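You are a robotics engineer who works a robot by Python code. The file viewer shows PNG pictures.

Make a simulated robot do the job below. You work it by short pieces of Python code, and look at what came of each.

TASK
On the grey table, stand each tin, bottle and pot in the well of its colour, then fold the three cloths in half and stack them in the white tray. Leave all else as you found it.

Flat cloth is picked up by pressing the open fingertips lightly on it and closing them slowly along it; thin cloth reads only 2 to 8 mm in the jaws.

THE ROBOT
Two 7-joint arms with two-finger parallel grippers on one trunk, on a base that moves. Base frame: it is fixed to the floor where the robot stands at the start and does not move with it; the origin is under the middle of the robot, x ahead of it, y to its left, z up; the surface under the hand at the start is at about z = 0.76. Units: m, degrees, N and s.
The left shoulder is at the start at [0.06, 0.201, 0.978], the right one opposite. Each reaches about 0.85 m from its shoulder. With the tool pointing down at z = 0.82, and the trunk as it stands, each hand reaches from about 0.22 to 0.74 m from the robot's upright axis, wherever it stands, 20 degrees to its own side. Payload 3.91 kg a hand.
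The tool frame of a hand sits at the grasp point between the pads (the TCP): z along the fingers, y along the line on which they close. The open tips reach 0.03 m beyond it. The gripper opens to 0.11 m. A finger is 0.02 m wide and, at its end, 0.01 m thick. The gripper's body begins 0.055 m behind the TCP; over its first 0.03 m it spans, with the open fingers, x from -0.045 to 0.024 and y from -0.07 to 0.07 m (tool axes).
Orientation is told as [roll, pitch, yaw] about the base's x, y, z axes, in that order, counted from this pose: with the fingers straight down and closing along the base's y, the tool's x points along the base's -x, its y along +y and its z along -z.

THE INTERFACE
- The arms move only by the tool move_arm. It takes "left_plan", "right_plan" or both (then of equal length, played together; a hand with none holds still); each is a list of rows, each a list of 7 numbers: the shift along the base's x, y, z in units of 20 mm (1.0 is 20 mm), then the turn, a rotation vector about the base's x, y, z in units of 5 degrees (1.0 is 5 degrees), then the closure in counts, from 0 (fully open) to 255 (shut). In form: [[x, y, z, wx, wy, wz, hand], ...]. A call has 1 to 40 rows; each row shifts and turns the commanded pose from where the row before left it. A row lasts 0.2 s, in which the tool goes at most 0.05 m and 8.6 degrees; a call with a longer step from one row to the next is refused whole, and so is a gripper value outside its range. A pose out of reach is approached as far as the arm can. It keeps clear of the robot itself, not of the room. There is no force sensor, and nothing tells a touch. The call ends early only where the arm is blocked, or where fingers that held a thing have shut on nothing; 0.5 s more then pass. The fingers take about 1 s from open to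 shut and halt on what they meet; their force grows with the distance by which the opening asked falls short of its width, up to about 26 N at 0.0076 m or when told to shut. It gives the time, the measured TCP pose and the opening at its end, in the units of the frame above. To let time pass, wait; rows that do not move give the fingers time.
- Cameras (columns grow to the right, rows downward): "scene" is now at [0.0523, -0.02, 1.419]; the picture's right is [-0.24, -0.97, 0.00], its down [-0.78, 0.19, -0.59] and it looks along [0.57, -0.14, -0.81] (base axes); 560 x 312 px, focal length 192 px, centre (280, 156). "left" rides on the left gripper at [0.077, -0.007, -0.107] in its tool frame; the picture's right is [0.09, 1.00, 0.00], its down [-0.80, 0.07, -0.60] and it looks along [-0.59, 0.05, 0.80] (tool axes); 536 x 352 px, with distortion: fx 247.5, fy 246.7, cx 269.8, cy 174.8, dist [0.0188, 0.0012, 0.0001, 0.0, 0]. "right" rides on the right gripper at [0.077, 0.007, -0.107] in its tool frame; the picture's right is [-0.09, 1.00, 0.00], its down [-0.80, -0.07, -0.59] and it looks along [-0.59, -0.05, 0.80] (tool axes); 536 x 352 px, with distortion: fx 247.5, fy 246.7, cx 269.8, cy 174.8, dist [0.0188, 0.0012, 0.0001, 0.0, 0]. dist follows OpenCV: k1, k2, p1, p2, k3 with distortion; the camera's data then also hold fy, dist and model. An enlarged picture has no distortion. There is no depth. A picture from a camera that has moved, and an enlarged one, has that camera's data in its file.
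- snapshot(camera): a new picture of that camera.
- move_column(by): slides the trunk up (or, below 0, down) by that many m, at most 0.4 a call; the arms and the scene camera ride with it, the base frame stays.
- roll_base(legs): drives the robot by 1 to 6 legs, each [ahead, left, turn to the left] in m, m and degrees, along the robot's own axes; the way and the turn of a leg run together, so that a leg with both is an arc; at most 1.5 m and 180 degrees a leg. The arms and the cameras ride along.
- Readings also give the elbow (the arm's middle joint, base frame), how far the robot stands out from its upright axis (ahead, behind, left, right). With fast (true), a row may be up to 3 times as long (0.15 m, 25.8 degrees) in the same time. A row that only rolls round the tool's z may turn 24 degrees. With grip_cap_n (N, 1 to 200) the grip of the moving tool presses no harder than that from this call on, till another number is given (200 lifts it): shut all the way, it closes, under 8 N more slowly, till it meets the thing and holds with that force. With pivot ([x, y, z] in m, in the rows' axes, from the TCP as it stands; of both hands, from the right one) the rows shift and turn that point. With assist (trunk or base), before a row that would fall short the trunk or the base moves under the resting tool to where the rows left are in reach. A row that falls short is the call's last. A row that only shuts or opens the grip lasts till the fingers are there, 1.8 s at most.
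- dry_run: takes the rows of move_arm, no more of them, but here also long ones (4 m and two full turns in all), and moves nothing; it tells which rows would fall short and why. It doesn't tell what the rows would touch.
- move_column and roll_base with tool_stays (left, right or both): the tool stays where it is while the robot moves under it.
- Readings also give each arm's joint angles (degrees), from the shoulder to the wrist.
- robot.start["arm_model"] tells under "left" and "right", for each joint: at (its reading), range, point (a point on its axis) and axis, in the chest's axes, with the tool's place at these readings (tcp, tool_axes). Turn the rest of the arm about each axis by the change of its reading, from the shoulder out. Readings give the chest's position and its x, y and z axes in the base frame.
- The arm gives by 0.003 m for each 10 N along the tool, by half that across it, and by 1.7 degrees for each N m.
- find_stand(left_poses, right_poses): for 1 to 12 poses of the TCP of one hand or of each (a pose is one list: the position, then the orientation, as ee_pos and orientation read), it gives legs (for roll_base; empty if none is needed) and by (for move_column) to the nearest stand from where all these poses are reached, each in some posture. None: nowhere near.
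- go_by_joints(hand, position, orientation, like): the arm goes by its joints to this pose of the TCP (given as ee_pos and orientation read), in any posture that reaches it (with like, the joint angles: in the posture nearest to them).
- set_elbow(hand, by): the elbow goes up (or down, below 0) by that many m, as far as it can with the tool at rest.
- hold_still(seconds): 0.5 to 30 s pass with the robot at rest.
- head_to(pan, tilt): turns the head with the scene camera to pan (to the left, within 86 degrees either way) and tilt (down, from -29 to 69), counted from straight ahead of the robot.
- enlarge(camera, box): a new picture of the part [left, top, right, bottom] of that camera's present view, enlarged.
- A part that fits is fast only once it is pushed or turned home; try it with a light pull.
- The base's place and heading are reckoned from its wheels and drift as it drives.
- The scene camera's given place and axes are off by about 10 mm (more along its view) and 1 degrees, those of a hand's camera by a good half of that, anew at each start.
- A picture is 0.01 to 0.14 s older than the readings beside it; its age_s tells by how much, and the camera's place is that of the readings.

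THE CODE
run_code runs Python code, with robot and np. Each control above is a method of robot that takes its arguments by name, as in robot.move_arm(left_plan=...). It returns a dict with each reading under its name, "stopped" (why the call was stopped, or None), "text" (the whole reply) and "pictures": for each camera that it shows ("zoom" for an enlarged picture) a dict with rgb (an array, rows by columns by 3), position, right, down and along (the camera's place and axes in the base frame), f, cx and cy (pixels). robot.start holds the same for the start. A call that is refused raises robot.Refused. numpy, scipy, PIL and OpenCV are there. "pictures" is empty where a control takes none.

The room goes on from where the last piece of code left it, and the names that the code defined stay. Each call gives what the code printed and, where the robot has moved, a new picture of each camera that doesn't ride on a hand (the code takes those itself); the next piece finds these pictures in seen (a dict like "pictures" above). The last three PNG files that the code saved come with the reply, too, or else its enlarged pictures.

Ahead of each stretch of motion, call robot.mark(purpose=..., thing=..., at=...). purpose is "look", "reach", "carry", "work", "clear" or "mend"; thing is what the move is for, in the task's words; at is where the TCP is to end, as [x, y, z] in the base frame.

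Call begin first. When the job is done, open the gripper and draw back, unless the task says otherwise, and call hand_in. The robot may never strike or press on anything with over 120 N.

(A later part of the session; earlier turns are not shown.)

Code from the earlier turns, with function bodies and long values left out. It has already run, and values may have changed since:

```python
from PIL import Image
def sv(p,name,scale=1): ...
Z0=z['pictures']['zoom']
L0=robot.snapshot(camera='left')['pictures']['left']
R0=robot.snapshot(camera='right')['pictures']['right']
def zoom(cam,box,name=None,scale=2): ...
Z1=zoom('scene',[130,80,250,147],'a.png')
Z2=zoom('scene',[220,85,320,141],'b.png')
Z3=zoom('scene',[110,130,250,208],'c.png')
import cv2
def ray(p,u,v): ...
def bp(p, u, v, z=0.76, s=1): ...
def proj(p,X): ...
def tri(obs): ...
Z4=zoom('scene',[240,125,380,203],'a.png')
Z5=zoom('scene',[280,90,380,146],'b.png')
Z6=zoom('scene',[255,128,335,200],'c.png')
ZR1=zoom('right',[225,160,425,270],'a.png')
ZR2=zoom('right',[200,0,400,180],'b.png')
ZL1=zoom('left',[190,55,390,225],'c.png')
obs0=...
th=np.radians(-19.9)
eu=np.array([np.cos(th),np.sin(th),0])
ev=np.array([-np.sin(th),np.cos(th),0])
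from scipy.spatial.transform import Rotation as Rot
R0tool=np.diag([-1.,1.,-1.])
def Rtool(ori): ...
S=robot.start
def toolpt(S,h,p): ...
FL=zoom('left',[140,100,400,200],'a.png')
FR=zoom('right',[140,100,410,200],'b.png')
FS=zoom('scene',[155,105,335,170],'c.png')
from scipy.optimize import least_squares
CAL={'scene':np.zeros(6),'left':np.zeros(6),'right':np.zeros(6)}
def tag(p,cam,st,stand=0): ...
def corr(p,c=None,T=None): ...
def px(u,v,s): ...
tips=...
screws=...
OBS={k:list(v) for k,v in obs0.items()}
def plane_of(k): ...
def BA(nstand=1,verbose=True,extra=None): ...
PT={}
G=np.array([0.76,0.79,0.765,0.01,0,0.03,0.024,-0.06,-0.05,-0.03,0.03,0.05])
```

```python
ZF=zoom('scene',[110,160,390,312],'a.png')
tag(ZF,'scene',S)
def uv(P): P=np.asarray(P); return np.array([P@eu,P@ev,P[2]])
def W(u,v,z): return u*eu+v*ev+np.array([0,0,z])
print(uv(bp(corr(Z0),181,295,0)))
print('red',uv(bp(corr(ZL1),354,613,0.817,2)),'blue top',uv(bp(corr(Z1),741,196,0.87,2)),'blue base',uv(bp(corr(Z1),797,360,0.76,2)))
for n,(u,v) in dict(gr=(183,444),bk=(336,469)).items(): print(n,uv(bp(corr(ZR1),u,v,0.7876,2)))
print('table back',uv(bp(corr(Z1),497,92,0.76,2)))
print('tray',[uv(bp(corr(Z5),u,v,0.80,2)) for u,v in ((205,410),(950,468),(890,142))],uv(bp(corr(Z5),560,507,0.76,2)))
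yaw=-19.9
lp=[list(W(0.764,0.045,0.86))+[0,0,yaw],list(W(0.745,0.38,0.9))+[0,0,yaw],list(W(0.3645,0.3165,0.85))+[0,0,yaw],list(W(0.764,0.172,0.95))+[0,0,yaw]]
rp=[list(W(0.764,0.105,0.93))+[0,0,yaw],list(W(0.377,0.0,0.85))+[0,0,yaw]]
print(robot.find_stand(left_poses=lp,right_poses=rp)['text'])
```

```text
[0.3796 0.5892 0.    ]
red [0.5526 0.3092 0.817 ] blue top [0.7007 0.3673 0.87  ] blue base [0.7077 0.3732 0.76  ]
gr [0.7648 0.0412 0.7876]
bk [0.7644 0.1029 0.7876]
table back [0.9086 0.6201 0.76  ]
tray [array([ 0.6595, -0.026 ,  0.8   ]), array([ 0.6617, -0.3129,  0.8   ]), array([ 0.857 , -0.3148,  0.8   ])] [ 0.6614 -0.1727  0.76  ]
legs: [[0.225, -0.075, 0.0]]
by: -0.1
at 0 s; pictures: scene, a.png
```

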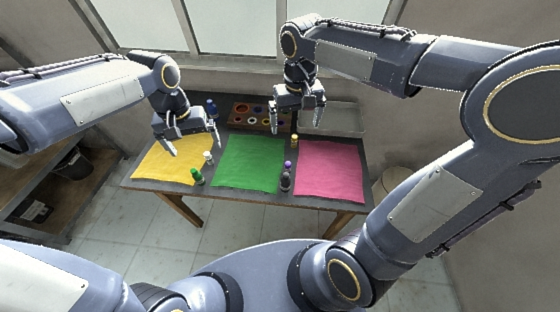

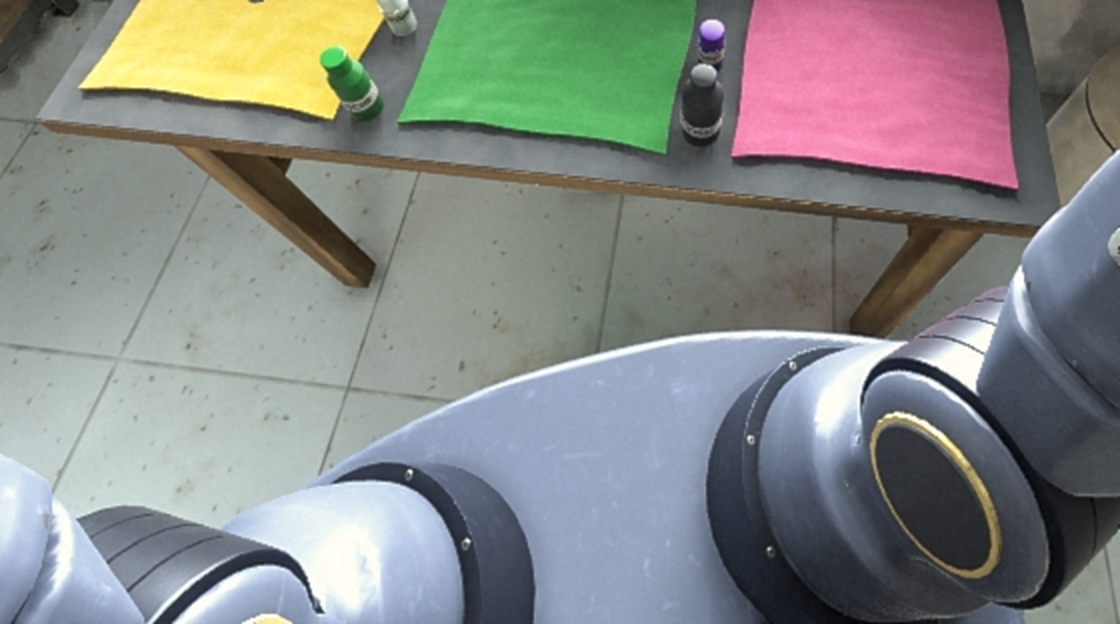

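```python
print('chest front',[bp(corr(ZF),720,330,z,2) for z in (0.75,0.8,0.85)],'floor',bp(corr(ZF),720,330,0,2))
print('feet',[uv(bp(corr(ZF),u,v,0,2)) for u,v in ((348,285),(367,288),(375,265),(850,328),(880,338))])
AM=S['arm_model']
def fk(h,q):
    m=AM[h];R=np.eye(3);t=np.zeros(3);pts=[];axs=[]
    for i in range(7):
        a=np.array(m['axis'][i]);a=a/np.linalg.norm(a);p=np.array(m['point'][i])
        pts.append(R@p+t);axs.append(R@a)
        Ri=Rot.from_rotvec(a*np.radians(q[i]-m['at'][i])).as_matrix()
        t=R@(p-Ri@p)+t;R=R@Ri
    return R@np.array(m['tcp'])+t,R@np.array(m['tool_axes']).T,np.array(pts),np.array(axs)
def ik(h,P,Rt,q0=None):
    m=AM[h];rg=np.array(m['range']);q0=np.array(m['at'] if q0 is None else q0,float)
    def f(q):
        p,R,_,_=fk(h,q);return np.concatenate([(p-P)*1000,np.degrees(Rot.from_matrix(R@Rt.T).as_rotvec())*3,(q-q0)*0.004])
    s=least_squares(f,np.clip(q0,rg[:,0]+3.1,rg[:,1]-3.1),bounds=(rg[:,0]+3,rg[:,1]-3));return s.x,np.linalg.norm(s.fun[:6])
def test(h,u,v,z,u0,v0,dz=0,ori=(0,0,0)):
    q,e=ik(h,np.array([u-u0,v-v0,z-0.9774-dz]),Rtool(ori));return q.round(0),round(e,1)
for u0,v0,dz in ((0.09,0.16,0),(0.09,0.16,-0.05),(0.09,0.16,0.05)):
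    print(u0,v0,dz)
    for h,u,v,z in (('left',.764,.251,.80),('left',.764,.251,.88),('left',.764,.172,.94),('left',.765,.041,.92),('right',.764,.103,.93),('right',.765,.041,.92),('right',.377,0,.85),('left',.3645,.3165,.85),('left',.70,.37,.94),('left',.72,.5,.8)):
        print(h,u,v,z,*test(h,u,v,z,u0,v0,dz))
```

```text
chest front [array([ 0.1851, -0.0986,  0.75  ]), array([ 0.1748, -0.0936,  0.8   ]), array([ 0.1645, -0.0885,  0.85  ])] floor [ 0.34   -0.1747  0.    ]
feet [array([0.3791, 0.6158, 0.    ]), array([0.378 , 0.5804, 0.    ]), array([0.4186, 0.5802, 0.    ]), array([ 0.4079, -0.2715,  0.    ]), array([ 0.3974, -0.3224,  0.    ])]
0.09 0.16 0
left 0.764 0.251 0.8 [-11.  76.  -1.  31. -19.  77.  16.] 0.0
left 0.764 0.251 0.88 [-13.  72.  -1.  25. -19.  87.  14.] 0.0
left 0.764 0.172 0.94 [-22.  80. -16.   5.  -3.  99.  17.] 10.5
left 0.765 0.041 0.92 [-31.  86. -38.   5.  20.  90.  27.] 39.4
right 0.764 0.103 0.93 [-17.  79.   4.   5. -24. 101.  14.] 1.4
right 0.765 0.041 0.92 [-11.  70.   3.  21. -23.  93.  12.] 0.0
right 0.377 0 0.85 [-15.  14.   1. 136. -31.  40.  42.] 0.0
left 0.3645 0.3165 0.85 [-22.  13.  -5. 138. -29.  39.  42.] 0.0
left 0.7 0.37 0.94 [ -6.  48.  -2.  55. -19.  80.   9.] 0.0
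left 0.72 0.5 0.8 [ 11.  59.  -1.  50. -20.  68.  -5.] 0.0
0.09 0.16 -0.05
left 0.764 0.251 0.8 [-12.  73.  -1.  28. -19.  83.  15.] 0.0
left 0.764 0.251 0.88 [-14.  73.  -1.  14. -19.  97.  13.] 0.0
left 0.764 0.172 0.94 [-24.  76. -27.   5.   7. 101.  17.] 20.0
left 0.765 0.041 0.92 [-33.  82. -42.   5.  24.  92.  26.] 47.4
right 0.764 0.103 0.93 [-18.  75.  11.   5. -30. 104.  15.] 10.5
right 0.765 0.041 0.92 [-13.  74.   5.   5. -25. 105.   9.] 2.1
right 0.377 0 0.85 [-15.   6.   5. 132. -25.  52.  37.] 0.0
left 0.3645 0.3165 0.85 [-23.   4.  -1. 134. -24.  52.  38.] 0.0
left 0.7 0.37 0.94 [ -8.  46.  -2.  48. -19.  88.   8.] 0.0
left 0.72 0.5 0.8 [ 10.  55.  -2.  48. -19.  74.  -5.] 0.0
0.09 0.16 0.05
left 0.764 0.251 0.8 [ -9.  80.  -1.  31. -20.  72.  16.] 0.0
left 0.764 0.251 0.88 [-11.  74.  -1.  30. -19.  81.  15.] 0.0
left 0.764 0.172 0.94 [-20.  84.  -6.   5. -13.  97.  18.] 3.4
left 0.765 0.041 0.92 [-30.  89. -35.   5.  17.  87.  27.] 33.7
right 0.764 0.103 0.93 [-15.  76.   3.  19. -22.  91.  17.] 0.0
right 0.765 0.041 0.92 [ -9.  71.   3.  29. -23.  85.  13.] 0.0
right 0.377 0 0.85 [-18.  24.  -7. 138. -39.  27.  48.] 0.0
left 0.3645 0.3165 0.85 [-25.  24. -13. 140. -35.  25.  46.] 0.0
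left 0.7 0.37 0.94 [ -4.  50.  -2.  60. -20.  73.   9.] 0.0
left 0.72 0.5 0.8 [ 13.  63.  -1.  50. -21.  63.  -5.] 0.0
at 0 s; pictures: none, as the robot has not moved
```

```python
def dist(p,a,b,z): return round(float(np.linalg.norm(bp(corr(p),*a,z,2)-bp(corr(p),*b,z,2))),4)
for n,a,b in (('pu',(227,310),(304,310)),('ye',(404,343),(480,341)),('wh',(573,376),(648,370)),('rd',(735,406),(811,399)),('gr',(139,444),(226,444)),('bk',(287,470),(385,468)),('bl',(445,498),(557,493)),('or',(609,530),(755,516))):
    print('well',n,dist(ZR1,a,b,0.7876))
print('ye body',dist(Z4,(407,146),(458,148),0.787),'cap',dist(Z4,(412,95),(461,97),0.815))
print('pu body',dist(Z4,(354,357),(409,360),0.787),'cap',dist(Z4,(359,310),(409,312),0.815))
print('bk body',dist(Z4,(322,490),(404,495),0.787),'cap',dist(Z4,(342,399),(393,402),0.857))
print('gr body',dist(ZL1,(556,145),(666,120),0.79),'cap',dist(ZL1,(599,230),(683,222),0.85))
print('bl body',dist(Z1,(740,330),(828,308),0.79),'cap',dist(Z1,(717,198),(765,193),0.865))
for u0,v0,dz in ((0.09,0.14,0),(0.09,0.14,0.04)):
    print(u0,v0,dz)
    for h,u,v,z,o in (('left',.764,.251,.86,(0,-10,0)),('left',.764,.172,.90,(0,-15,0)),('left',.765,.041,.88,(0,-15,-15)),('left',.765,.041,.82,(0,-15,-15)),('right',.764,.103,.89,(0,-12,0)),('right',.377,0,.83,(0,-12,0)),('left',.3645,.3165,.82,(0,-15,0)),('left',.3645,.3165,.82,(0,-15,30)),('left',.70,.37,.92,(0,-15,0)),('left',.72,.5,.8,(0,-10,0)),('left',.688,.186,.88,(0,0,0))):
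        print(h,u,v,z,*test(h,u,v,z,u0,v0,dz,o))
```

```text
well pu 0.0274
well ye 0.0276
well wh 0.0275
well rd 0.0282
well gr 0.0337
well bk 0.0386
well bl 0.0448
well or 0.0588
ye body 0.0266 cap 0.0251
pu body 0.026 cap 0.0231
bk body 0.0367 cap 0.021
gr body 0.0338 cap 0.0219
bl body 0.0442 cap 0.0221
0.09 0.14 0
left 0.764 0.251 0.86 [-12.  62.  -2.  48. -22.  65.  18.] 0.0
left 0.764 0.172 0.9 [-21.  63.  -3.  45. -23.  65.  26.] 0.0
left 0.765 0.041 0.88 [-28.  82.  -0.  18. -21.  75.  15.] 0.0
left 0.765 0.041 0.82 [-27.  84.  -0.  25. -22.  67.  17.] 0.0
right 0.764 0.103 0.89 [-18.  65.   2.  42. -26.  69.  25.] 0.0
right 0.377 0 0.83 [-25.  17.  -3. 144. -57.  26.  73.] 0.0
left 0.3645 0.3165 0.82 [ 15.  16.  30. 149. -78.  31.  84.] 3.7
left 0.3645 0.3165 0.82 [-32.  18. -12. 148. -69.  28. 113.] 0.0
left 0.7 0.37 0.92 [ -4.  39.  -3.  74. -23.  54.  11.] 0.0
left 0.72 0.5 0.8 [ 15.  53.  -0.  61. -21.  52.  -6.] 0.0
left 0.688 0.186 0.88 [-19.  58.  -1.  57. -19.  73.  26.] 0.0
0.09 0.14 0.04
left 0.764 0.251 0.86 [-11.  65.  -2.  50. -22.  60.  19.] 0.0
left 0.764 0.172 0.9 [-20.  65.  -3.  48. -24.  60.  27.] 0.0
left 0.765 0.041 0.88 [-27.  83.  -0.  23. -22.  70.  17.] 0.0
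left 0.765 0.041 0.82 [-26.  87.  -0.  26. -23.  63.  18.] 0.0
right 0.764 0.103 0.89 [-17.  67.   1.  45. -27.  64.  26.] 0.0
right 0.377 0 0.83 [ -9.  28.  11. 145. -87.  28. 101.] 0.0
left 0.3645 0.3165 0.82 [  51.   56.   69.  149. -101.   72.   95.] 6.9
left 0.3645 0.3165 0.82 [ -5.  30.  12. 149. -97.  36. 139.] 0.0
left 0.7 0.37 0.92 [ -3.  42.  -3.  77. -24.  48.  12.] 0.0
left 0.72 0.5 0.8 [ 16.  57.   0.  61. -22.  48.  -5.] 0.0
left 0.688 0.186 0.88 [-18.  61.  -1.  59. -20.  68.  26.] 0.0
at 0 s; pictures: none, as the robot has not moved
```

```python
for h,u,v,z,o in (('right',.3645,.3165,.82,(0,-10,35)),('right',.3645,.3165,.90,(0,-10,35)),('right',.765,.041,.89,(0,-10,0)),('right',.764,.103,.90,(0,-10,0)),('right',.377,0,.83,(0,-10,0)),('left',.764,.172,.90,(0,-12,0)),('left',.46,.313,.82,(0,-10,0))):
    print(h,u,v,z,*test(h,u,v,z,0.085,0.15,0,o))
def leg_to(st,u0,v0,head):
    x,y,hd=st['robot x, y, heading'];d=W(u0,v0,0)[:2]-np.array([x,y]);a=np.radians(hd);t=np.radians(head-hd)
    d=np.array([[np.cos(a),np.sin(a)],[-np.sin(a),np.cos(a)]])@d
    if abs(t)>1e-4:
        V=np.array([[np.sin(t),-(1-np.cos(t))],[1-np.cos(t),np.sin(t)]])/t; d=np.linalg.solve(V,d)
    return [float(d[0]),float(d[1]),float(head-hd)]
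lg=leg_to(S,0.085,0.15,-19.9);print(lg)
robot.mark(purpose='reach',thing='the tins, bottles and pots on the grey table',at=[float(a) for a in W(0.085+0.429,0.15+0.12,1.003)])
st=robot.roll_base(legs=[lg]);print(st['text'])
print(uv(np.array(st['robot x, y, heading'][:2]+[0]) if isinstance(st['robot x, y, heading'],list) else np.r_[st['robot x, y, heading'][:2],0]))
def snap(cam,box=None,name=None,scale=2):
    r=robot.snapshot(camera=cam) if box is None else robot.enlarge(camera=cam,box=[int(b) for b in box])
    p=r['pictures'][cam if box is None else 'zoom']; tag(p,cam,st,STAND)
    if name: sv(p,name,scale)
    return p
STAND=1
L1=snap('left',None,'a.png');R1=snap('right',None,'b.png');S1=snap('scene',[90,80,370,236],'c.png')
```

```text
right 0.3645 0.3165 0.82 [-55.  52.   7. 104. -34.  37.  53.] 0.0
right 0.3645 0.3165 0.9 [-52.  44.  14. 101. -31.  50.  49.] 0.0
right 0.765 0.041 0.89 [-11.  62.   2.  43. -25.  70.  18.] 0.0
right 0.764 0.103 0.9 [-17.  67.   2.  36. -25.  75.  22.] 0.0
right 0.377 0 0.83 [-22.  17.  -4. 142. -51.  27.  64.] 0.0
left 0.764 0.172 0.9 [-21.  68.  -2.  36. -22.  72.  24.] 0.0
left 0.46 0.313 0.82 [-23.  26. -14. 128. -38.  25.  42.] 0.0
[0.10940997198722213, 0.1353170604733869, -20.0]
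time_s: 1.8
left_ee_pos: [0.5755, 0.0794, 1.0032]
left_orientation: [0.0, 0.1, -20.1]
left_opening: 0.11
left_joint angles: [-23.5, 20.0, -0.6, 94.3, -18.9, 74.7, 29.4]
left_elbow: [0.379, 0.309, 1.292]
right_ee_pos: [0.4637, -0.181, 1.0411]
right_orientation: [0.0, 0.1, -20.1]
right_opening: 0.11
right_joint angles: [-15.4, 13.1, 5.5, 93.6, -20.1, 81.4, 25.2]
right_elbow: [0.155, -0.208, 1.294]
trunk travel left (down, up): [-0.422, 0.168]
robot x, y, heading: [0.1335, 0.1147, -20.1]
stands out: [0.48, 0.29, 0.34, 0.37]
chest position: [0.1327, 0.1147, 0.9774]
chest axes: [[0.9388, -0.3446, -0.0017], [0.3446, 0.9388, 0.0], [0.0016, -0.0006, 1.0]]
head pan, tilt: [-13.9, 53.7]
[0.0865 0.1533 0.    ]
at 2 s; pictures: scene, a.png, b.png, c.png
```

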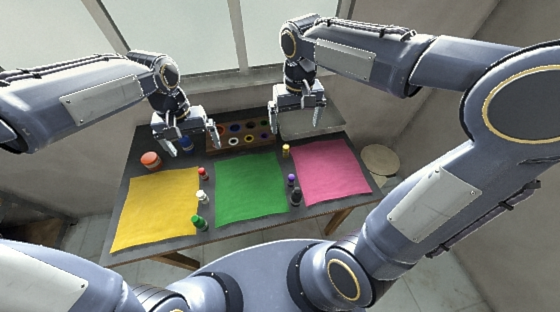

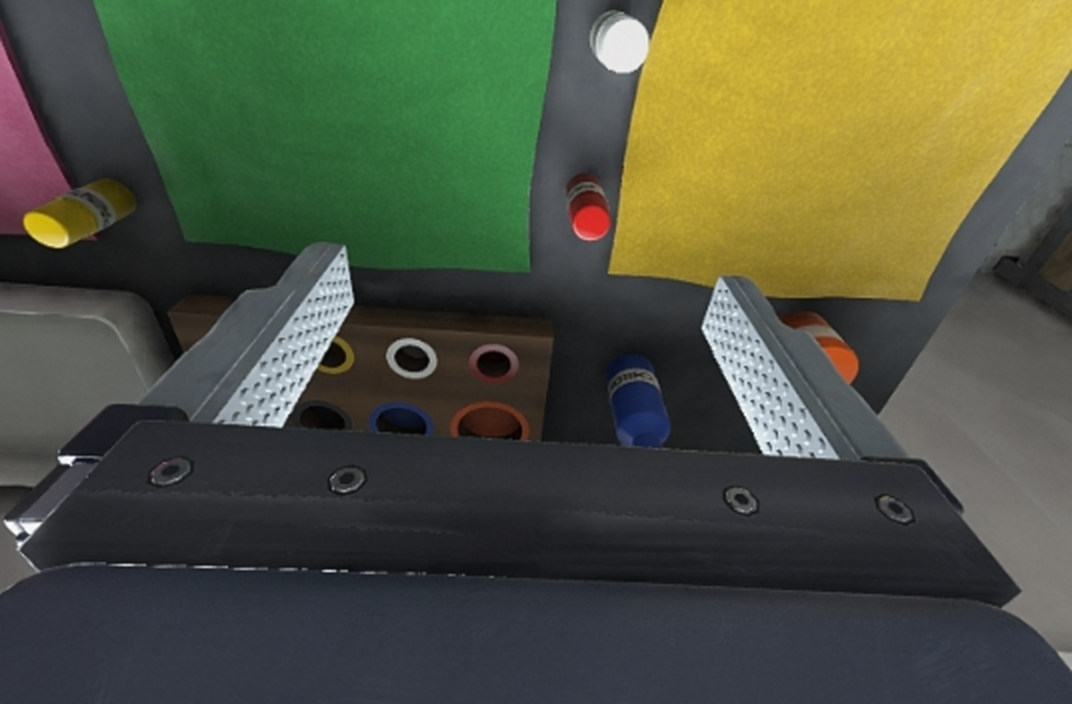

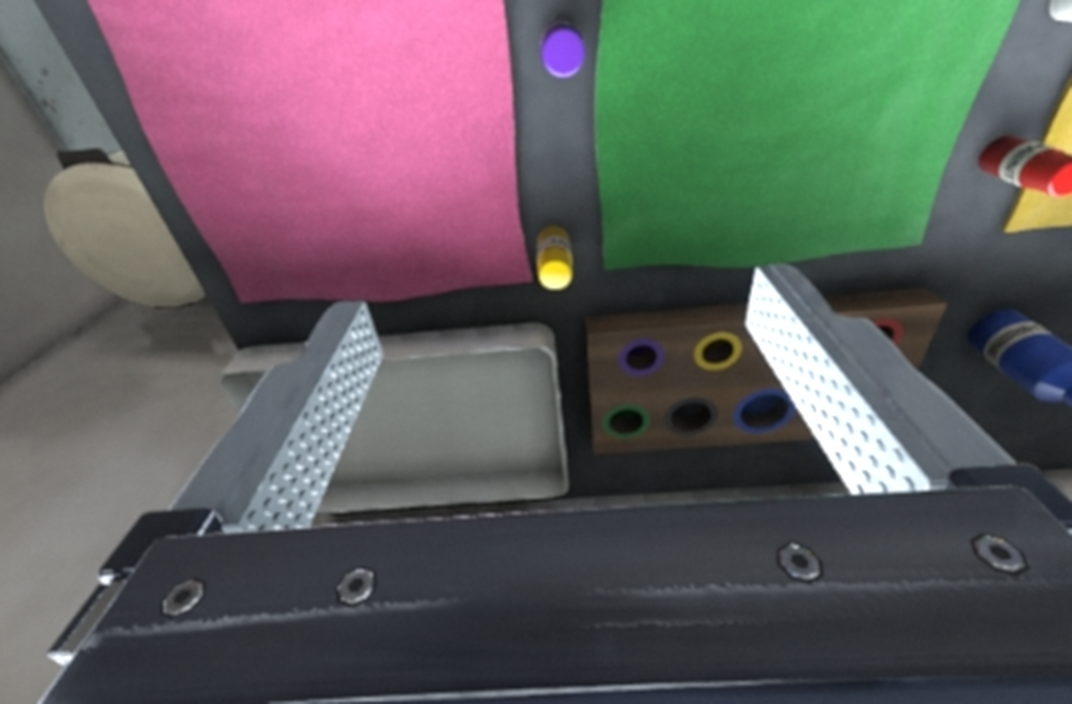

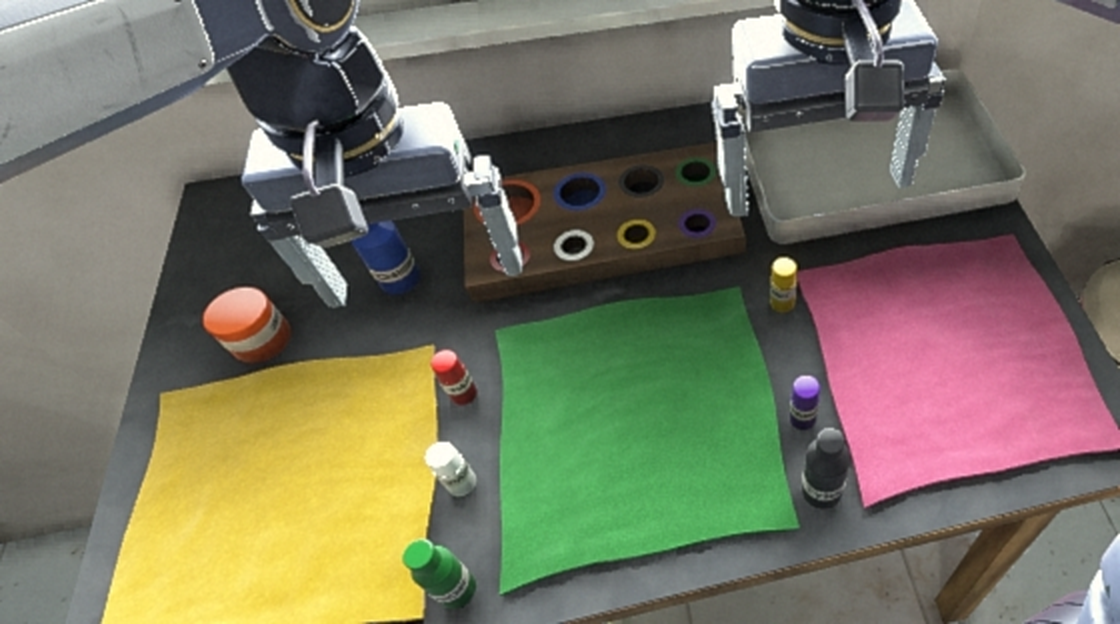

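```python
from scipy.ndimage import map_coordinates, gaussian_filter, gaussian_filter1d
BASEP={'left':L1,'right':R1,'scene':snap('scene')}
def zat(cam,P,half,name=None,scale=2):
    p=corr(BASEP[cam]);c=proj(p,P);d=(np.array(P)-p['position'])@p['along'];H,Wd=p['rgb'].shape[:2]
    hh=max(half*p['f']/d,H/12);hw=hh*Wd/H
    hw=min(hw,Wd/2);hh=min(hh,H/2)
    x0=np.clip(c[0]-hw,0,Wd-2*hw);y0=np.clip(c[1]-hh,0,H-2*hh)
    return snap(cam,[x0,y0,x0+2*hw,y0+2*hh],name,scale)
def edge_pts(p,pts,nrm,k,ref=None):
    im=p.get('_g')
    if im is None: im=p['_g']=np.stack([gaussian_filter(np.sqrt(p['rgb'][...,i].astype(float)),0.8) for i in range(3)],-1)
    t=np.arange(-k,k+.01,.25);out=[];sc=[]
    for a,n in zip(pts,nrm):
        xy=a[None]+t[:,None]*n[None]
        if xy.min()<1 or xy[:,0].max()>im.shape[1]-2 or xy[:,1].max()>im.shape[0]-2: out.append([np.nan]*2);sc.append(0);continue
        v=np.stack([map_coordinates(im[...,i],[xy[:,1],xy[:,0]],order=1) for i in range(3)],-1)
        g=np.linalg.norm(gaussian_filter1d(v,3,axis=0,order=1,mode='nearest'),axis=1)*4
        i=np.argmax(g)
        if i<2 or i>len(t)-3: out.append([np.nan]*2);sc.append(0);continue
        out.append(xy[i]);sc.append(g[i])
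    return np.array(out),np.array(sc)
def circ(c,r,ang): return np.array(c)[None]+r*np.stack([np.cos(ang),np.sin(ang),0*ang],1)
def fit_circle(p,c,r,win=(0.003,0.0015,0.001),fixr=False,ang=None):
    q=corr(p);c=np.array(c,float)
    if ang is None: ang=np.linspace(0,2*np.pi,72,endpoint=False)
    for w in win:
        a=proj(q,circ(c,r,ang));tg=proj(q,circ(c,r,ang+0.01))-a;n=np.stack([tg[:,1],-tg[:,0]],1);n/=np.linalg.norm(n,axis=1)[:,None]
        k=max(2.5,w*q['f']/((c-q['position'])@q['along']))
        e,sc=edge_pts(p,a,n,k);ok=sc>max(0.03,0.2*np.median(sc))
        X=np.array([bp(q,u,v,c[2]) for u,v in e[ok]])[:,:2]
        f=lambda x:np.linalg.norm(X-x[:2],axis=1)-(r if fixr else x[2])
        s=least_squares(f,[c[0],c[1],r],loss='cauchy',f_scale=0.0002,x_scale=0.001)
        c[:2]=s.x[:2]
        if not fixr: r=s.x[2]
    rr=f(s.x);return c,r,float(np.mean(abs(rr)<0.0004)*ok.mean())
def draw(p,circles=(),pts=(),lines=(),name=None,scale=2):
    q=corr(p);im=cv2.resize(p['rgb'].astype(np.uint8),None,fx=scale,fy=scale,interpolation=cv2.INTER_CUBIC)
    T=lambda X:np.round(((proj(q,X)+.5)*scale-.5)*16).astype(np.int32)
    for c,r in circles:
        for a in T(circ(c,r,np.linspace(0,2*np.pi,48,endpoint=False))): cv2.circle(im,tuple(int(x) for x in a),14,(0,255,255),-1,cv2.LINE_AA,4)
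    for P in pts: cv2.circle(im,tuple(int(x) for x in T(P)),40,(255,0,255),-1,cv2.LINE_AA,4)
    for l in lines: cv2.polylines(im,[T(np.array(l))],False,(0,255,255),1,cv2.LINE_AA,4)
    if name: Image.fromarray(im).save(name)
    return im
def sheet(ims,name,cols=3):
    h=max(i.shape[0] for i in ims);w=max(i.shape[1] for i in ims);rows=-(-len(ims)//cols)
    o=np.zeros((rows*h,cols*w,3),np.uint8)
    for k,i in enumerate(ims): o[k//cols*h:k//cols*h+i.shape[0],k%cols*w:k%cols*w+i.shape[1]]=i
    Image.fromarray(o).save(name)
# rough observations from the new stand
for k,o in dict(w_wh=[(L1,411,358),(S1,573,245)],w_rd=[(L1,493,362)],w_ye=[(R1,718,351),(S1,636,234)],w_pu=[(R1,641,357),(S1,696,223)],w_bl=[(R1,764,410),(S1,579,191)],
  w_gr=[(ZR1,183,444),(R1,627,421),(S1,694,172)],w_bk=[(ZR1,336,469),(R1,691,415),(S1,641,181)],
  t_ye=[(R1,555,274),(L1,45,229),(S1,784,266)],t_pu=[(R1,563,52),(S1,806,386)],t_bk=[(S1,829,440)],t_gr=[(S1,419,553)],t_wh=[(L1,622,43),(S1,442,455)],t_rd=[(ZL1,354,613),(L1,591,222),(S1,445,362)],
  gBR=[(L1,186,240),(R1,604,268),(S1,740,288)],gBL=[(L1,530,272),(R1,922,244),(S1,496,331)],pBL=[(R1,531,283),(S1,799,270)],pBR=[(R1,239,303),(S1,1013,236)],
  yBR=[(L1,608,274),(R1,1005,233),(S1,434,346)],yBL=[(L1,920,301),(S1,160,393)],gFL=[(S1,501,591)],gFR=[(Z4,292,555),(S1,798,528)],pFL=[(Z4,424,563),(S1,865,505)]).items():
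    OBS.setdefault(k,[]).extend([(p,u,v,2) for p,u,v in o])
T=BA(2)
```

```text
cost 48.912293767133825 290 117
scene [-0.6691 -0.0251 -0.4762] [10.972   4.4615  8.7802]
left [0.5303 0.6105 0.1217] [0.0276 1.6816 3.9912]
right [ 0.7235 -0.096   0.5358] [-5.8915 -5.4787  9.4759]
g [ 0.7603  0.7861  0.7647  0.0096  0.0006  0.0296  0.0231 -0.0641 -0.0459
 -0.0251  0.0251  0.0457] sd [0.0022 0.0024 0.0019]
T [array([ 0.0012,  0.0022, -0.0035]), None]
[('t_wh left', np.float64(-2.0)), ('pBL scene', np.float64(-3.4)), ('rackFRb left', np.float64(-2.1))]
w_or [ 0.8023 -0.0251  0.7861] uv 0.7629 0.2495 sd [2.3 1.1 2.4]
w_bl [ 0.7767 -0.0994  0.7861] uv 0.7642 0.1709 sd [2.1 1.  2.4]
w_rd [0.7319 0.0022 0.7861] uv 0.6875 0.2512 sd [1.8 0.9 2.4]
w_wh [ 0.7099 -0.06    0.7861] uv 0.688 0.1852 sd [1.6 0.9 2.4]
w_ye [ 0.6877 -0.122   0.7861] uv 0.6882 0.1194 sd [1.6 0.9 2.4]
w_pu [ 0.6649 -0.1842  0.7861] uv 0.6879 0.0531 sd [1.6 1.  2.4]
t_ye [ 0.5423 -0.2119  0.8206] uv 0.582 -0.0146 sd [1.3 0.9 1.9]
t_pu [ 0.4213 -0.1517  0.8219] uv 0.4478 0.0008 sd [1.2 0.7 2.4]
t_bk [ 0.3559 -0.1251  0.8584] uv 0.3772 0.0035 sd [1.  0.8 2.2]
t_gr [0.452  0.1741 0.8497] uv 0.3658 0.3176 sd [1.8 1.1 3.5]
t_wh [0.5351 0.1361 0.8219] uv 0.4568 0.3101 sd [1.2 0.8 2.3]
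gBR [ 0.5814 -0.1835  0.7648] uv 0.6091 0.0253 sd [1.5 0.9 2. ]
pBL [ 0.566  -0.243   0.7653] uv 0.6149 -0.0359 sd [1.8 1.1 2.4]
gFL [0.427  0.1456 0.7634] uv 0.352 0.2822 sd [1.1 0.9 2.1]
yFR [0.4437 0.2037 0.7647] uv 0.3479 0.3426 sd [1.3 1.  2.3]
gBL [0.6705 0.0507 0.7646] uv 0.6132 0.2759 sd [1.7 0.8 2.1]
yFL [0.5325 0.4373 0.7649] uv 0.3518 0.5925 sd [1.9 1.9 2.3]
tabFL [0.5112 0.4729 0.7598] uv 0.3197 0.6186 sd [1.9 2.2 2.3]
pBR [ 0.4754 -0.4761  0.765 ] uv 0.6091 -0.2858 sd [1.7 1.9 2.3]
rackFRb [ 0.6221 -0.217   0.7611] uv 0.6588 0.0077 sd [1.9 1.1 2.2]
rackFLt [0.7201 0.0543 0.7861] uv 0.6586 0.2962 sd [1.9 1.  2.4]
w_gr [ 0.7327 -0.2219  0.7861] uv 0.7645 0.0407 sd [1.9 1.2 2.4]
w_bk [ 0.7531 -0.164   0.7861] uv 0.7639 0.1022 sd [2.  1.1 2.4]
t_rd [0.62   0.1025 0.822 ] uv 0.5481 0.3074 sd [2.1 0.7 3.3]
yBR [0.688  0.108  0.7648] uv 0.6102 0.3357 sd [1.7 1.  2.2]
yBL [0.7775 0.3429 0.7649] uv 0.6144 0.5871 sd [2.3 1.8 2.3]
gFR [ 0.3377 -0.0878  0.7644] uv 0.3474 0.0324 sd [1.3 1.  2.4]
pFL [ 0.3207 -0.1456  0.7645] uv 0.3511 -0.0278 sd [1.4 1.1 2.4]
at 2 s; pictures: none, as the robot has not moved
```

```python
WR=dict(w_pu=.0138,w_ye=.0138,w_wh=.0138,w_rd=.0138,w_gr=.0168,w_bk=.0193,w_bl=.0224,w_or=.0294)
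ims=[];FIT={}
def meas_well(cam,k,half=0.035):
    p=zat(cam,PT[k],half)
    ci,ri,qi=fit_circle(p,PT[k],WR[k],win=(0.002,0.0012,0.0008));co,ro,qo=fit_circle(p,PT[k],WR[k]+0.006,win=(0.002,0.0012,0.0008))
    print(cam,k,'in',uv(ci),round(ri,4),round(qi,2),'out',uv(co),round(ro,4),round(qo,2))
    ims.append(draw(p,[(ci,ri),(co,ro)],scale=1));FIT[cam,k]=(p,ci,ri,qi,co,ro,qo)
for cam,ks in (('scene',['w_wh','w_ye','w_pu','w_bl','w_bk','w_gr']),('left',['w_wh','w_rd','w_or']),('right',['w_ye','w_pu','w_gr','w_bk','w_bl'])):
    for k in ks: meas_well(cam,k)
sheet(ims[:6],'a.png');sheet(ims[6:],'b.png')
PT['t_or']=bp(corr(S1),240,310,0.795,2);PT['t_bl']=W(0.703,0.369,0.865)
ims=[]
for cam,k in (('scene','t_or'),('scene','t_rd'),('scene','t_wh'),('left','t_rd'),('left','t_wh'),('right','t_ye')):
    p=zat(cam,PT[k]-[0,0,0.025],0.045);FIT[cam,k]=p;ims.append(draw(p,pts=[PT[k]],scale=1))
sheet(ims,'c.png')
```

```text
scene w_wh in [0.6882 0.1857 0.7861] 0.0136 1.0 out [0.6883 0.1858 0.7861] 0.0203 1.0
scene w_ye in [0.6882 0.1196 0.7861] 0.0137 1.0 out [0.6882 0.1197 0.7861] 0.0202 1.0
scene w_pu in [0.6881 0.0535 0.7861] 0.0137 1.0 out [0.6881 0.0535 0.7861] 0.0202 1.0
scene w_bl in [0.7647 0.1715 0.7861] 0.0221 1.0 out [0.7649 0.1716 0.7861] 0.0286 1.0
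scene w_bk in [0.7648 0.1024 0.7861] 0.0192 0.85 out [0.7647 0.1025 0.7861] 0.0255 1.0
scene w_gr in [0.7647 0.0404 0.7861] 0.0167 0.99 out [0.7646 0.0404 0.7861] 0.023 0.97
left w_wh in [0.6886 0.1857 0.7861] 0.014 1.0 out [0.6886 0.1857 0.7861] 0.0201 1.0
left w_rd in [0.6885 0.2519 0.7861] 0.014 0.99 out [0.6886 0.2519 0.7861] 0.02 1.0
left w_or in [0.7654 0.2508 0.7861] 0.0294 0.61 out [0.7656 0.2509 0.7861] 0.0355 0.6
right w_ye in [0.6886 0.1197 0.7861] 0.0139 1.0 out [0.6887 0.1197 0.7861] 0.0201 1.0
right w_pu in [0.6884 0.0534 0.7861] 0.0139 1.0 out [0.6885 0.0534 0.7861] 0.0201 1.0
right w_gr in [0.7654 0.0402 0.7861] 0.0168 1.0 out [0.7654 0.0403 0.7861] 0.023 0.99
right w_bk in [0.7652 0.1023 0.7861] 0.0191 0.9 out [0.7653 0.1022 0.7861] 0.0256 1.0
right w_bl in [0.7655 0.1714 0.7861] 0.0223 1.0 out [0.7656 0.1715 0.7861] 0.0286 0.89
at 2 s; pictures: a.png, b.png, c.png
```

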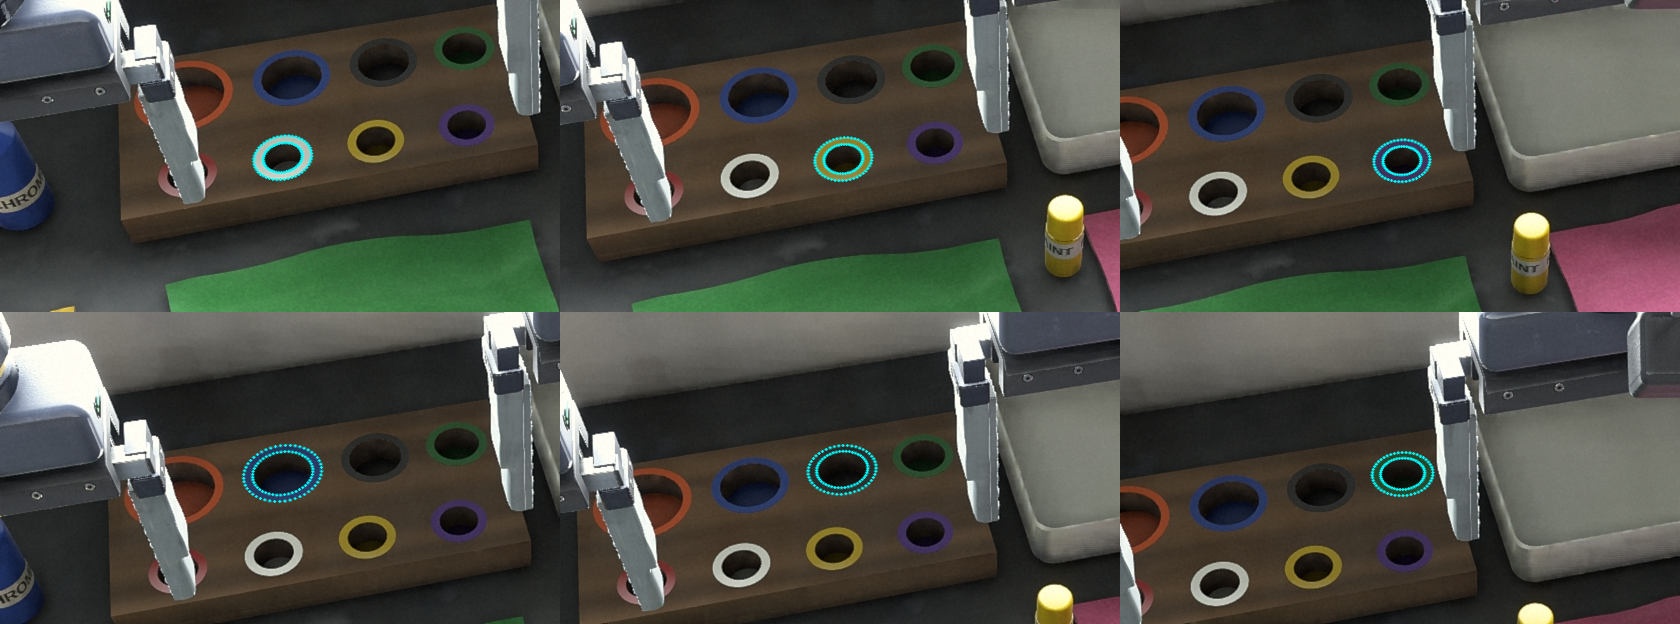

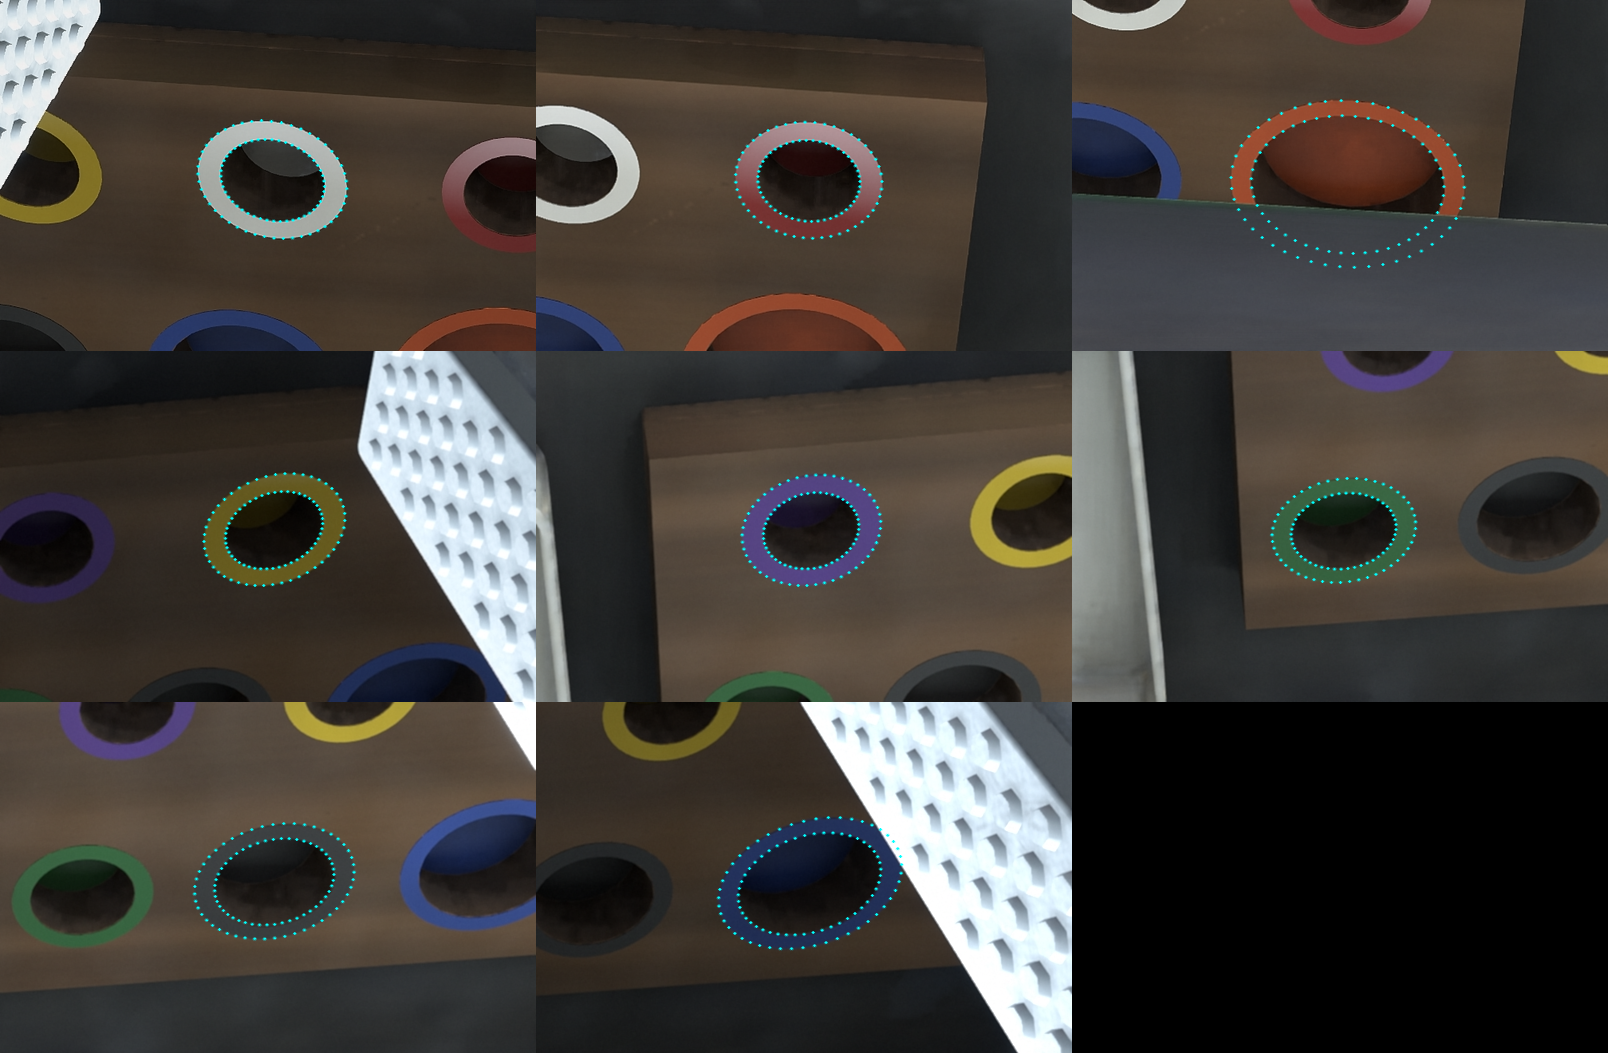

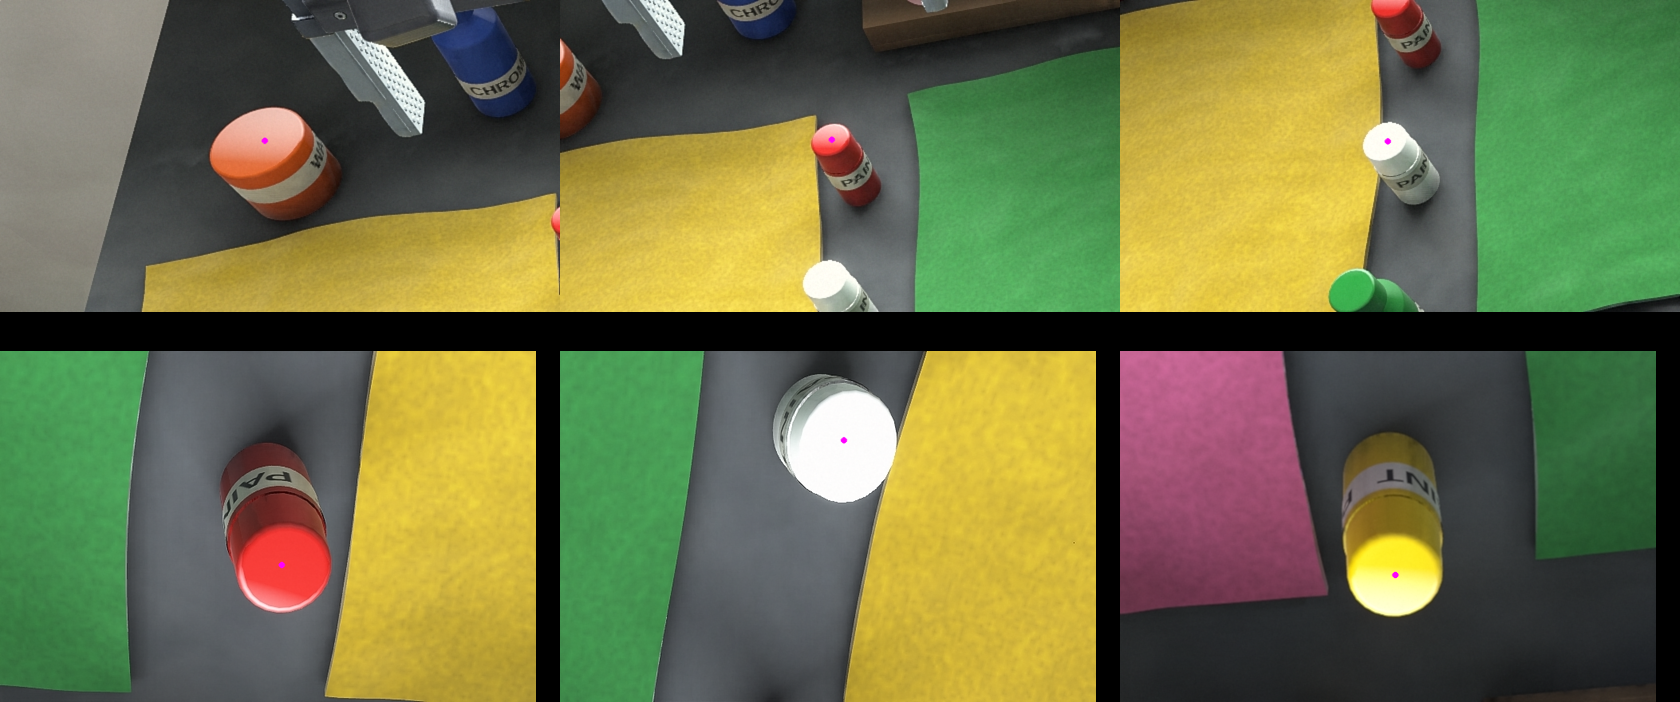

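```python
def set_well_obs(p,k,c):
    u,v=proj(corr(p),c); OBS.setdefault(k,[]).append((p,u,v,1))
for k in WR: OBS[k]=[o for o in OBS[k] if o[0]['stand']==0]
for key,val in list(FIT.items()):
    if key[1].startswith('w_'): set_well_obs(val[0],key[1],(val[1]+val[4])/2)
BA(2,False)
print(G[:3])
# solid of revolution: body radius r, shoulder height hs, cap radius rc, total height h, cap start hc
OBJ={'or':dict(r=.0284,hs=.038,rc=.0284,hc=.038,h=.038),'bl':dict(r=.0213,hs=.07,rc=.011,hc=.088,h=.105),
 'bk':dict(r=.0182,hs=.066,rc=.0105,hc=.083,h=.098),'gr':dict(r=.0158,hs=.06,rc=.0105,hc=.075,h=.09)}
for k in ('ye','pu','wh','rd'): OBJ[k]=dict(r=.013,hs=.04,rc=.0118,hc=.042,h=.061)
def model_pts(q,b,ax,o,parts=('bot','side','top','cap')):
    ax=np.array(ax,float);ax/=np.linalg.norm(ax);b=np.array(b,float)
    d=q['position']-b;e1=d-(d@ax)*ax;D=np.linalg.norm(e1);e1/=D;e2=np.cross(ax,e1)
    P=[];Tn=[]
    def ring(r,z,an):
        for a in an: P.append(b+z*ax+r*(np.cos(a)*e1+np.sin(a)*e2));Tn.append(-np.sin(a)*e1+np.cos(a)*e2)
    def side(r,z0,z1,n):
        a=np.arccos(min(r/D,0.99))
        for s in (1,-1):
            for z in np.linspace(z0,z1,n): P.append(b+z*ax+r*(np.cos(a)*e1+s*np.sin(a)*e2));Tn.append(ax)
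    if 'bot' in parts: ring(o['r'],0.0007,np.radians(np.linspace(-65,65,24)))
    if 'side' in parts: side(o['r'],0.003,o['hs']-0.003,14)
    if 'cap' in parts and o['h']-o['hc']>0.008: side(o['rc'],o['hc']+0.003,o['h']-0.003,6)
    if 'top' in parts: ring(o['rc'],o['h']-0.0007,np.radians(np.linspace(105,255,24)))
    return np.array(P),np.array(Tn)
def fit_obj(ps,b,o,ax=(0,0,1),free=('x','y'),wins=(0.004,0.002,0.001,0.0007),parts=('bot','side','top','cap'),wts=None):
    o=dict(o);par=dict(x=b[0],y=b[1],z=b[2],ax=ax[0]/ax[2]*0.05,ay=ax[1]/ax[2]*0.05,**o);qs=[corr(p) for p in ps]
    def mk(x):
        d=dict(par);d.update(zip(free,x))
        if o['hs']==o['h']: d['hs']=d['hc']=d['h'];d['rc']=d['r']
        return d,np.array([d['x'],d['y'],d['z']]),np.array([d['ax'],d['ay'],0.05])
    x=np.array([par[f] for f in free])
    for w in wins:
        d,bb,aa=mk(x);E=[]
        for p,q in zip(ps,qs):
            P,Tn=model_pts(q,bb,aa,d,parts);a=proj(q,P);tg=proj(q,P+1e-4*Tn)-a;n=np.stack([tg[:,1],-tg[:,0]],1);n/=np.linalg.norm(n,axis=1)[:,None]
            sc_=q['f']/((bb-q['position'])@q['along']);e,sc=edge_pts(p,a,n,max(2.5,w*sc_));ok=sc>0.04;E.append((e,n,ok,sc_))
        def f(x):
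            d,bb,aa=mk(x);r=[]
            for i,(q,(e,n,ok,s_)) in enumerate(zip(qs,E)):
                a=proj(q,model_pts(q,bb,aa,d,parts)[0]);r.append((((a-e)*n).sum(1)/s_)[ok]*(1 if wts is None else wts[i]))
            return np.concatenate(r)
        s=least_squares(f,x,loss='cauchy',f_scale=max(0.0002,w/6),x_scale=0.001);x=s.x
    d,bb,aa=mk(x);return bb,aa/np.linalg.norm(aa),{k:round(d[k],4) for k in o},round(float(np.mean(abs(s.fun)<0.0004)),2)
def draw_obj(p,b,o,ax=(0,0,1),scale=1,im=None):
    q=corr(p)
    if im is None: im=cv2.resize(p['rgb'].astype(np.uint8),None,fx=scale,fy=scale,interpolation=cv2.INTER_CUBIC)
    for a in np.round(((proj(q,model_pts(q,b,ax,o)[0])+.5)*scale-.5)*16).astype(int): cv2.circle(im,(int(a[0]),int(a[1])),16,(0,255,255),-1,cv2.LINE_AA,4)
    return im
POS={};ims=[]
PT['t_or']=bp(corr(FIT['scene','t_or']),262,143,0.80)
views={'or':[FIT['scene','t_or']],'rd':[FIT['scene','t_rd'],FIT['left','t_rd']],'wh':[FIT['scene','t_wh'],FIT['left','t_wh']],'ye':[FIT['right','t_ye'],zat('scene',PT['t_ye']-[0,0,.03],.04)],
 'pu':[zat('right',PT['t_pu']-[0,0,.03],.04),zat('scene',PT['t_pu']-[0,0,.03],.04)],'bk':[zat('scene',PT['t_bk']-[0,0,.05],.06)],'gr':[zat('scene',PT['t_gr']-[0,0,.05],.06)],'bl':[zat('right',PT['t_bl']-[0,0,.05],.07),zat('left',PT['t_bl']-[0,0,.05],.07)]}
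for k,ps in views.items():
    b=np.r_[PT['t_'+k][:2],G[0]]
    b,_,o,qq=fit_obj(ps,b,OBJ[k],free=('x','y','h'),wins=(0.006,0.004,0.002))
    b,_,o,qq=fit_obj(ps,b,o,free=('x','y','h','r')+(('rc',) if k!='or' else ()),wins=(0.002,0.0015,0.001))
    POS[k]=b;OBJ[k]=o;print(k,uv(b),o,qq)
    ims+=[draw_obj(p,b,o) for p in ps]
sheet(ims[:6],'a.png');sheet(ims[6:],'b.png')
```

```text
[0.7607 0.7858 0.765 ]
or [0.6608 0.5039 0.7607] {'r': np.float64(0.0278), 'hs': np.float64(0.0503), 'rc': np.float64(0.0278), 'hc': np.float64(0.0503), 'h': np.float64(0.0503)} 0.91
Traceback (most recent call last):
  File "code14", line 57, in <module>
    b,_,o,qq=fit_obj(ps,b,OBJ[k],free=('x','y','h'),wins=(0.006,0.004,0.002))
             ~~~~~~~^^^^^^^^^^^^^^^^^^^^^^^^^^^^^^^^^^^^^^^^^^^^^^^^^^^^^^^^^
  File "code14", line 44, in fit_obj
    s=least_squares(f,x,loss='cauchy',f_scale=max(0.0002,w/6),x_scale=0.001);x=s.x
  File "code14", line 42, in f
    a=proj(q,model_pts(q,bb,aa,d,parts)[0]);r.append((((a-e)*n).sum(1)/s_)[ok]*(1 if wts is None else wts[i]))
                                                        ~^~
ValueError: operands could not be broadcast together with shapes (76,2) (88,2)
at 2 s; pictures: 050_zoom.png, 051_zoom.png, 052_zoom.png
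```

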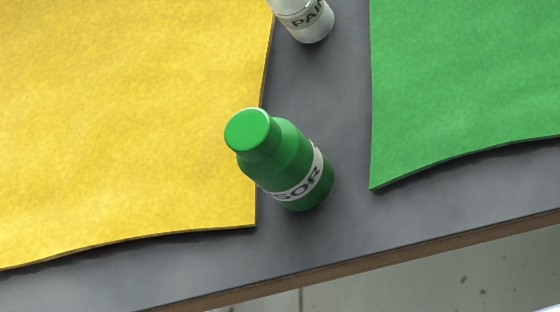

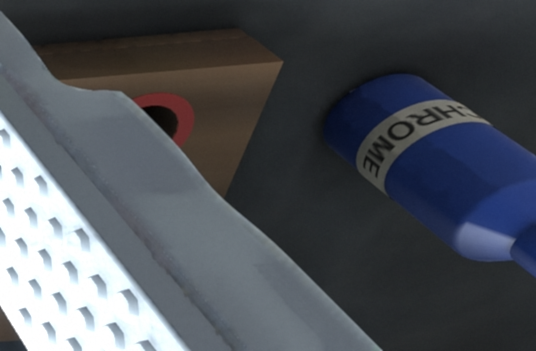

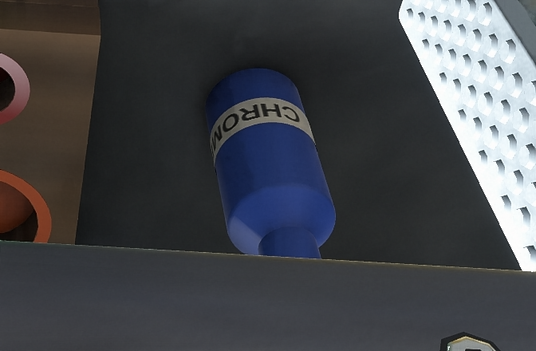

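```python
def model_pts(q,b,ax,o,parts=('bot','side','top','cap')):
    ax=np.array(ax,float);ax/=np.linalg.norm(ax);b=np.array(b,float)
    d=q['position']-b;e1=d-(d@ax)*ax;D=np.linalg.norm(e1);e1/=D;e2=np.cross(ax,e1)
    P=[];Tn=[]
    def ring(r,z,an):
        for a in an: P.append(b+z*ax+r*(np.cos(a)*e1+np.sin(a)*e2));Tn.append(-np.sin(a)*e1+np.cos(a)*e2)
    def side(r,z0,z1,n):
        a=np.arccos(min(r/D,0.99))
        for s in (1,-1):
            for z in np.linspace(z0,z1,n): P.append(b+z*ax+r*(np.cos(a)*e1+s*np.sin(a)*e2));Tn.append(ax)
    if 'bot' in parts: ring(o['r'],0.0007,np.radians(np.linspace(-65,65,24)))
    if 'side' in parts: side(o['r'],0.003,o['hs']-0.003,14)
    if 'cap' in parts and o['hs']!=o['h']: side(o['rc'],o['h']-0.012,o['h']-0.003,6)
    if 'top' in parts: ring(o['rc'],o['h']-0.0007,np.radians(np.linspace(105,255,24)))
    return np.array(P),np.array(Tn)
ims=[]
views['bl'].append(Z1)
for k,ps in views.items():
    if k=='bl': ps=ps[:2];b=W(.706,.371,G[0]);b,_,o,qq=fit_obj(ps,b,OBJ[k],free=('x','y','r'),parts=('bot','side'),wins=(0.005,0.003,0.002,0.001))
    else:
        b=POS.get(k,np.r_[PT['t_'+k][:2],G[0]])
        b,_,o,qq=fit_obj(ps,b,OBJ[k],free=('x','y','h'),wins=(0.003,0.002))
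        b,_,o,qq=fit_obj(ps,b,o,free=('x','y','h','r')+(('rc',) if k!='or' else ()),wins=(0.002,0.0015,0.001))
    POS[k]=b;OBJ[k]={a:float(c) for a,c in o.items()};print(k,uv(b),OBJ[k],qq)
    ims+=[draw_obj(p,b,o) for p in ps]
sheet(ims[:6],'a.png');sheet(ims[6:],'b.png')
print(tri([(corr(Z1,T=BA(2,False)[0]),741,196,2)]+[(dict(position=POS['bl']+[0,0,1],along=np.array([0,0,-1.]),right=np.array([1.,0,0]),down=np.array([0,-1.,0]),f=1,cx=0,cy=0),0,0,1)]))
```

```text
or [0.6609 0.504  0.7607] {'r': 0.0279, 'hs': 0.0502, 'rc': 0.0279, 'hc': 0.0502, 'h': 0.0502} 0.95
rd [0.5492 0.3084 0.7607] {'r': 0.012, 'hs': 0.04, 'rc': 0.0112, 'hc': 0.042, 'h': 0.0617} 0.7
wh [0.4585 0.3122 0.7607] {'r': 0.0128, 'hs': 0.04, 'rc': 0.0117, 'hc': 0.042, 'h': 0.0599} 0.77
ye [ 0.583  -0.0147  0.7607] {'r': 0.0129, 'hs': 0.04, 'rc': 0.0118, 'hc': 0.042, 'h': 0.0591} 0.91
pu [0.4486 0.0006 0.7607] {'r': 0.0118, 'hs': 0.04, 'rc': 0.0118, 'hc': 0.042, 'h': 0.0591} 0.61
bk [0.3767 0.0035 0.7607] {'r': 0.0176, 'hs': 0.066, 'rc': 0.0108, 'hc': 0.083, 'h': 0.1002} 0.73
gr [0.3645 0.3173 0.7607] {'r': 0.0149, 'hs': 0.06, 'rc': 0.0108, 'hc': 0.075, 'h': 0.0914} 0.7
bl [0.7093 0.3715 0.7607] {'r': 0.0215, 'hs': 0.07, 'rc': 0.011, 'hc': 0.088, 'h': 0.105} 0.69
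(array([0.7934, 0.1075, 0.8635]), [0.0004, 0.0004])
at 2 s; pictures: a.png, b.png
```

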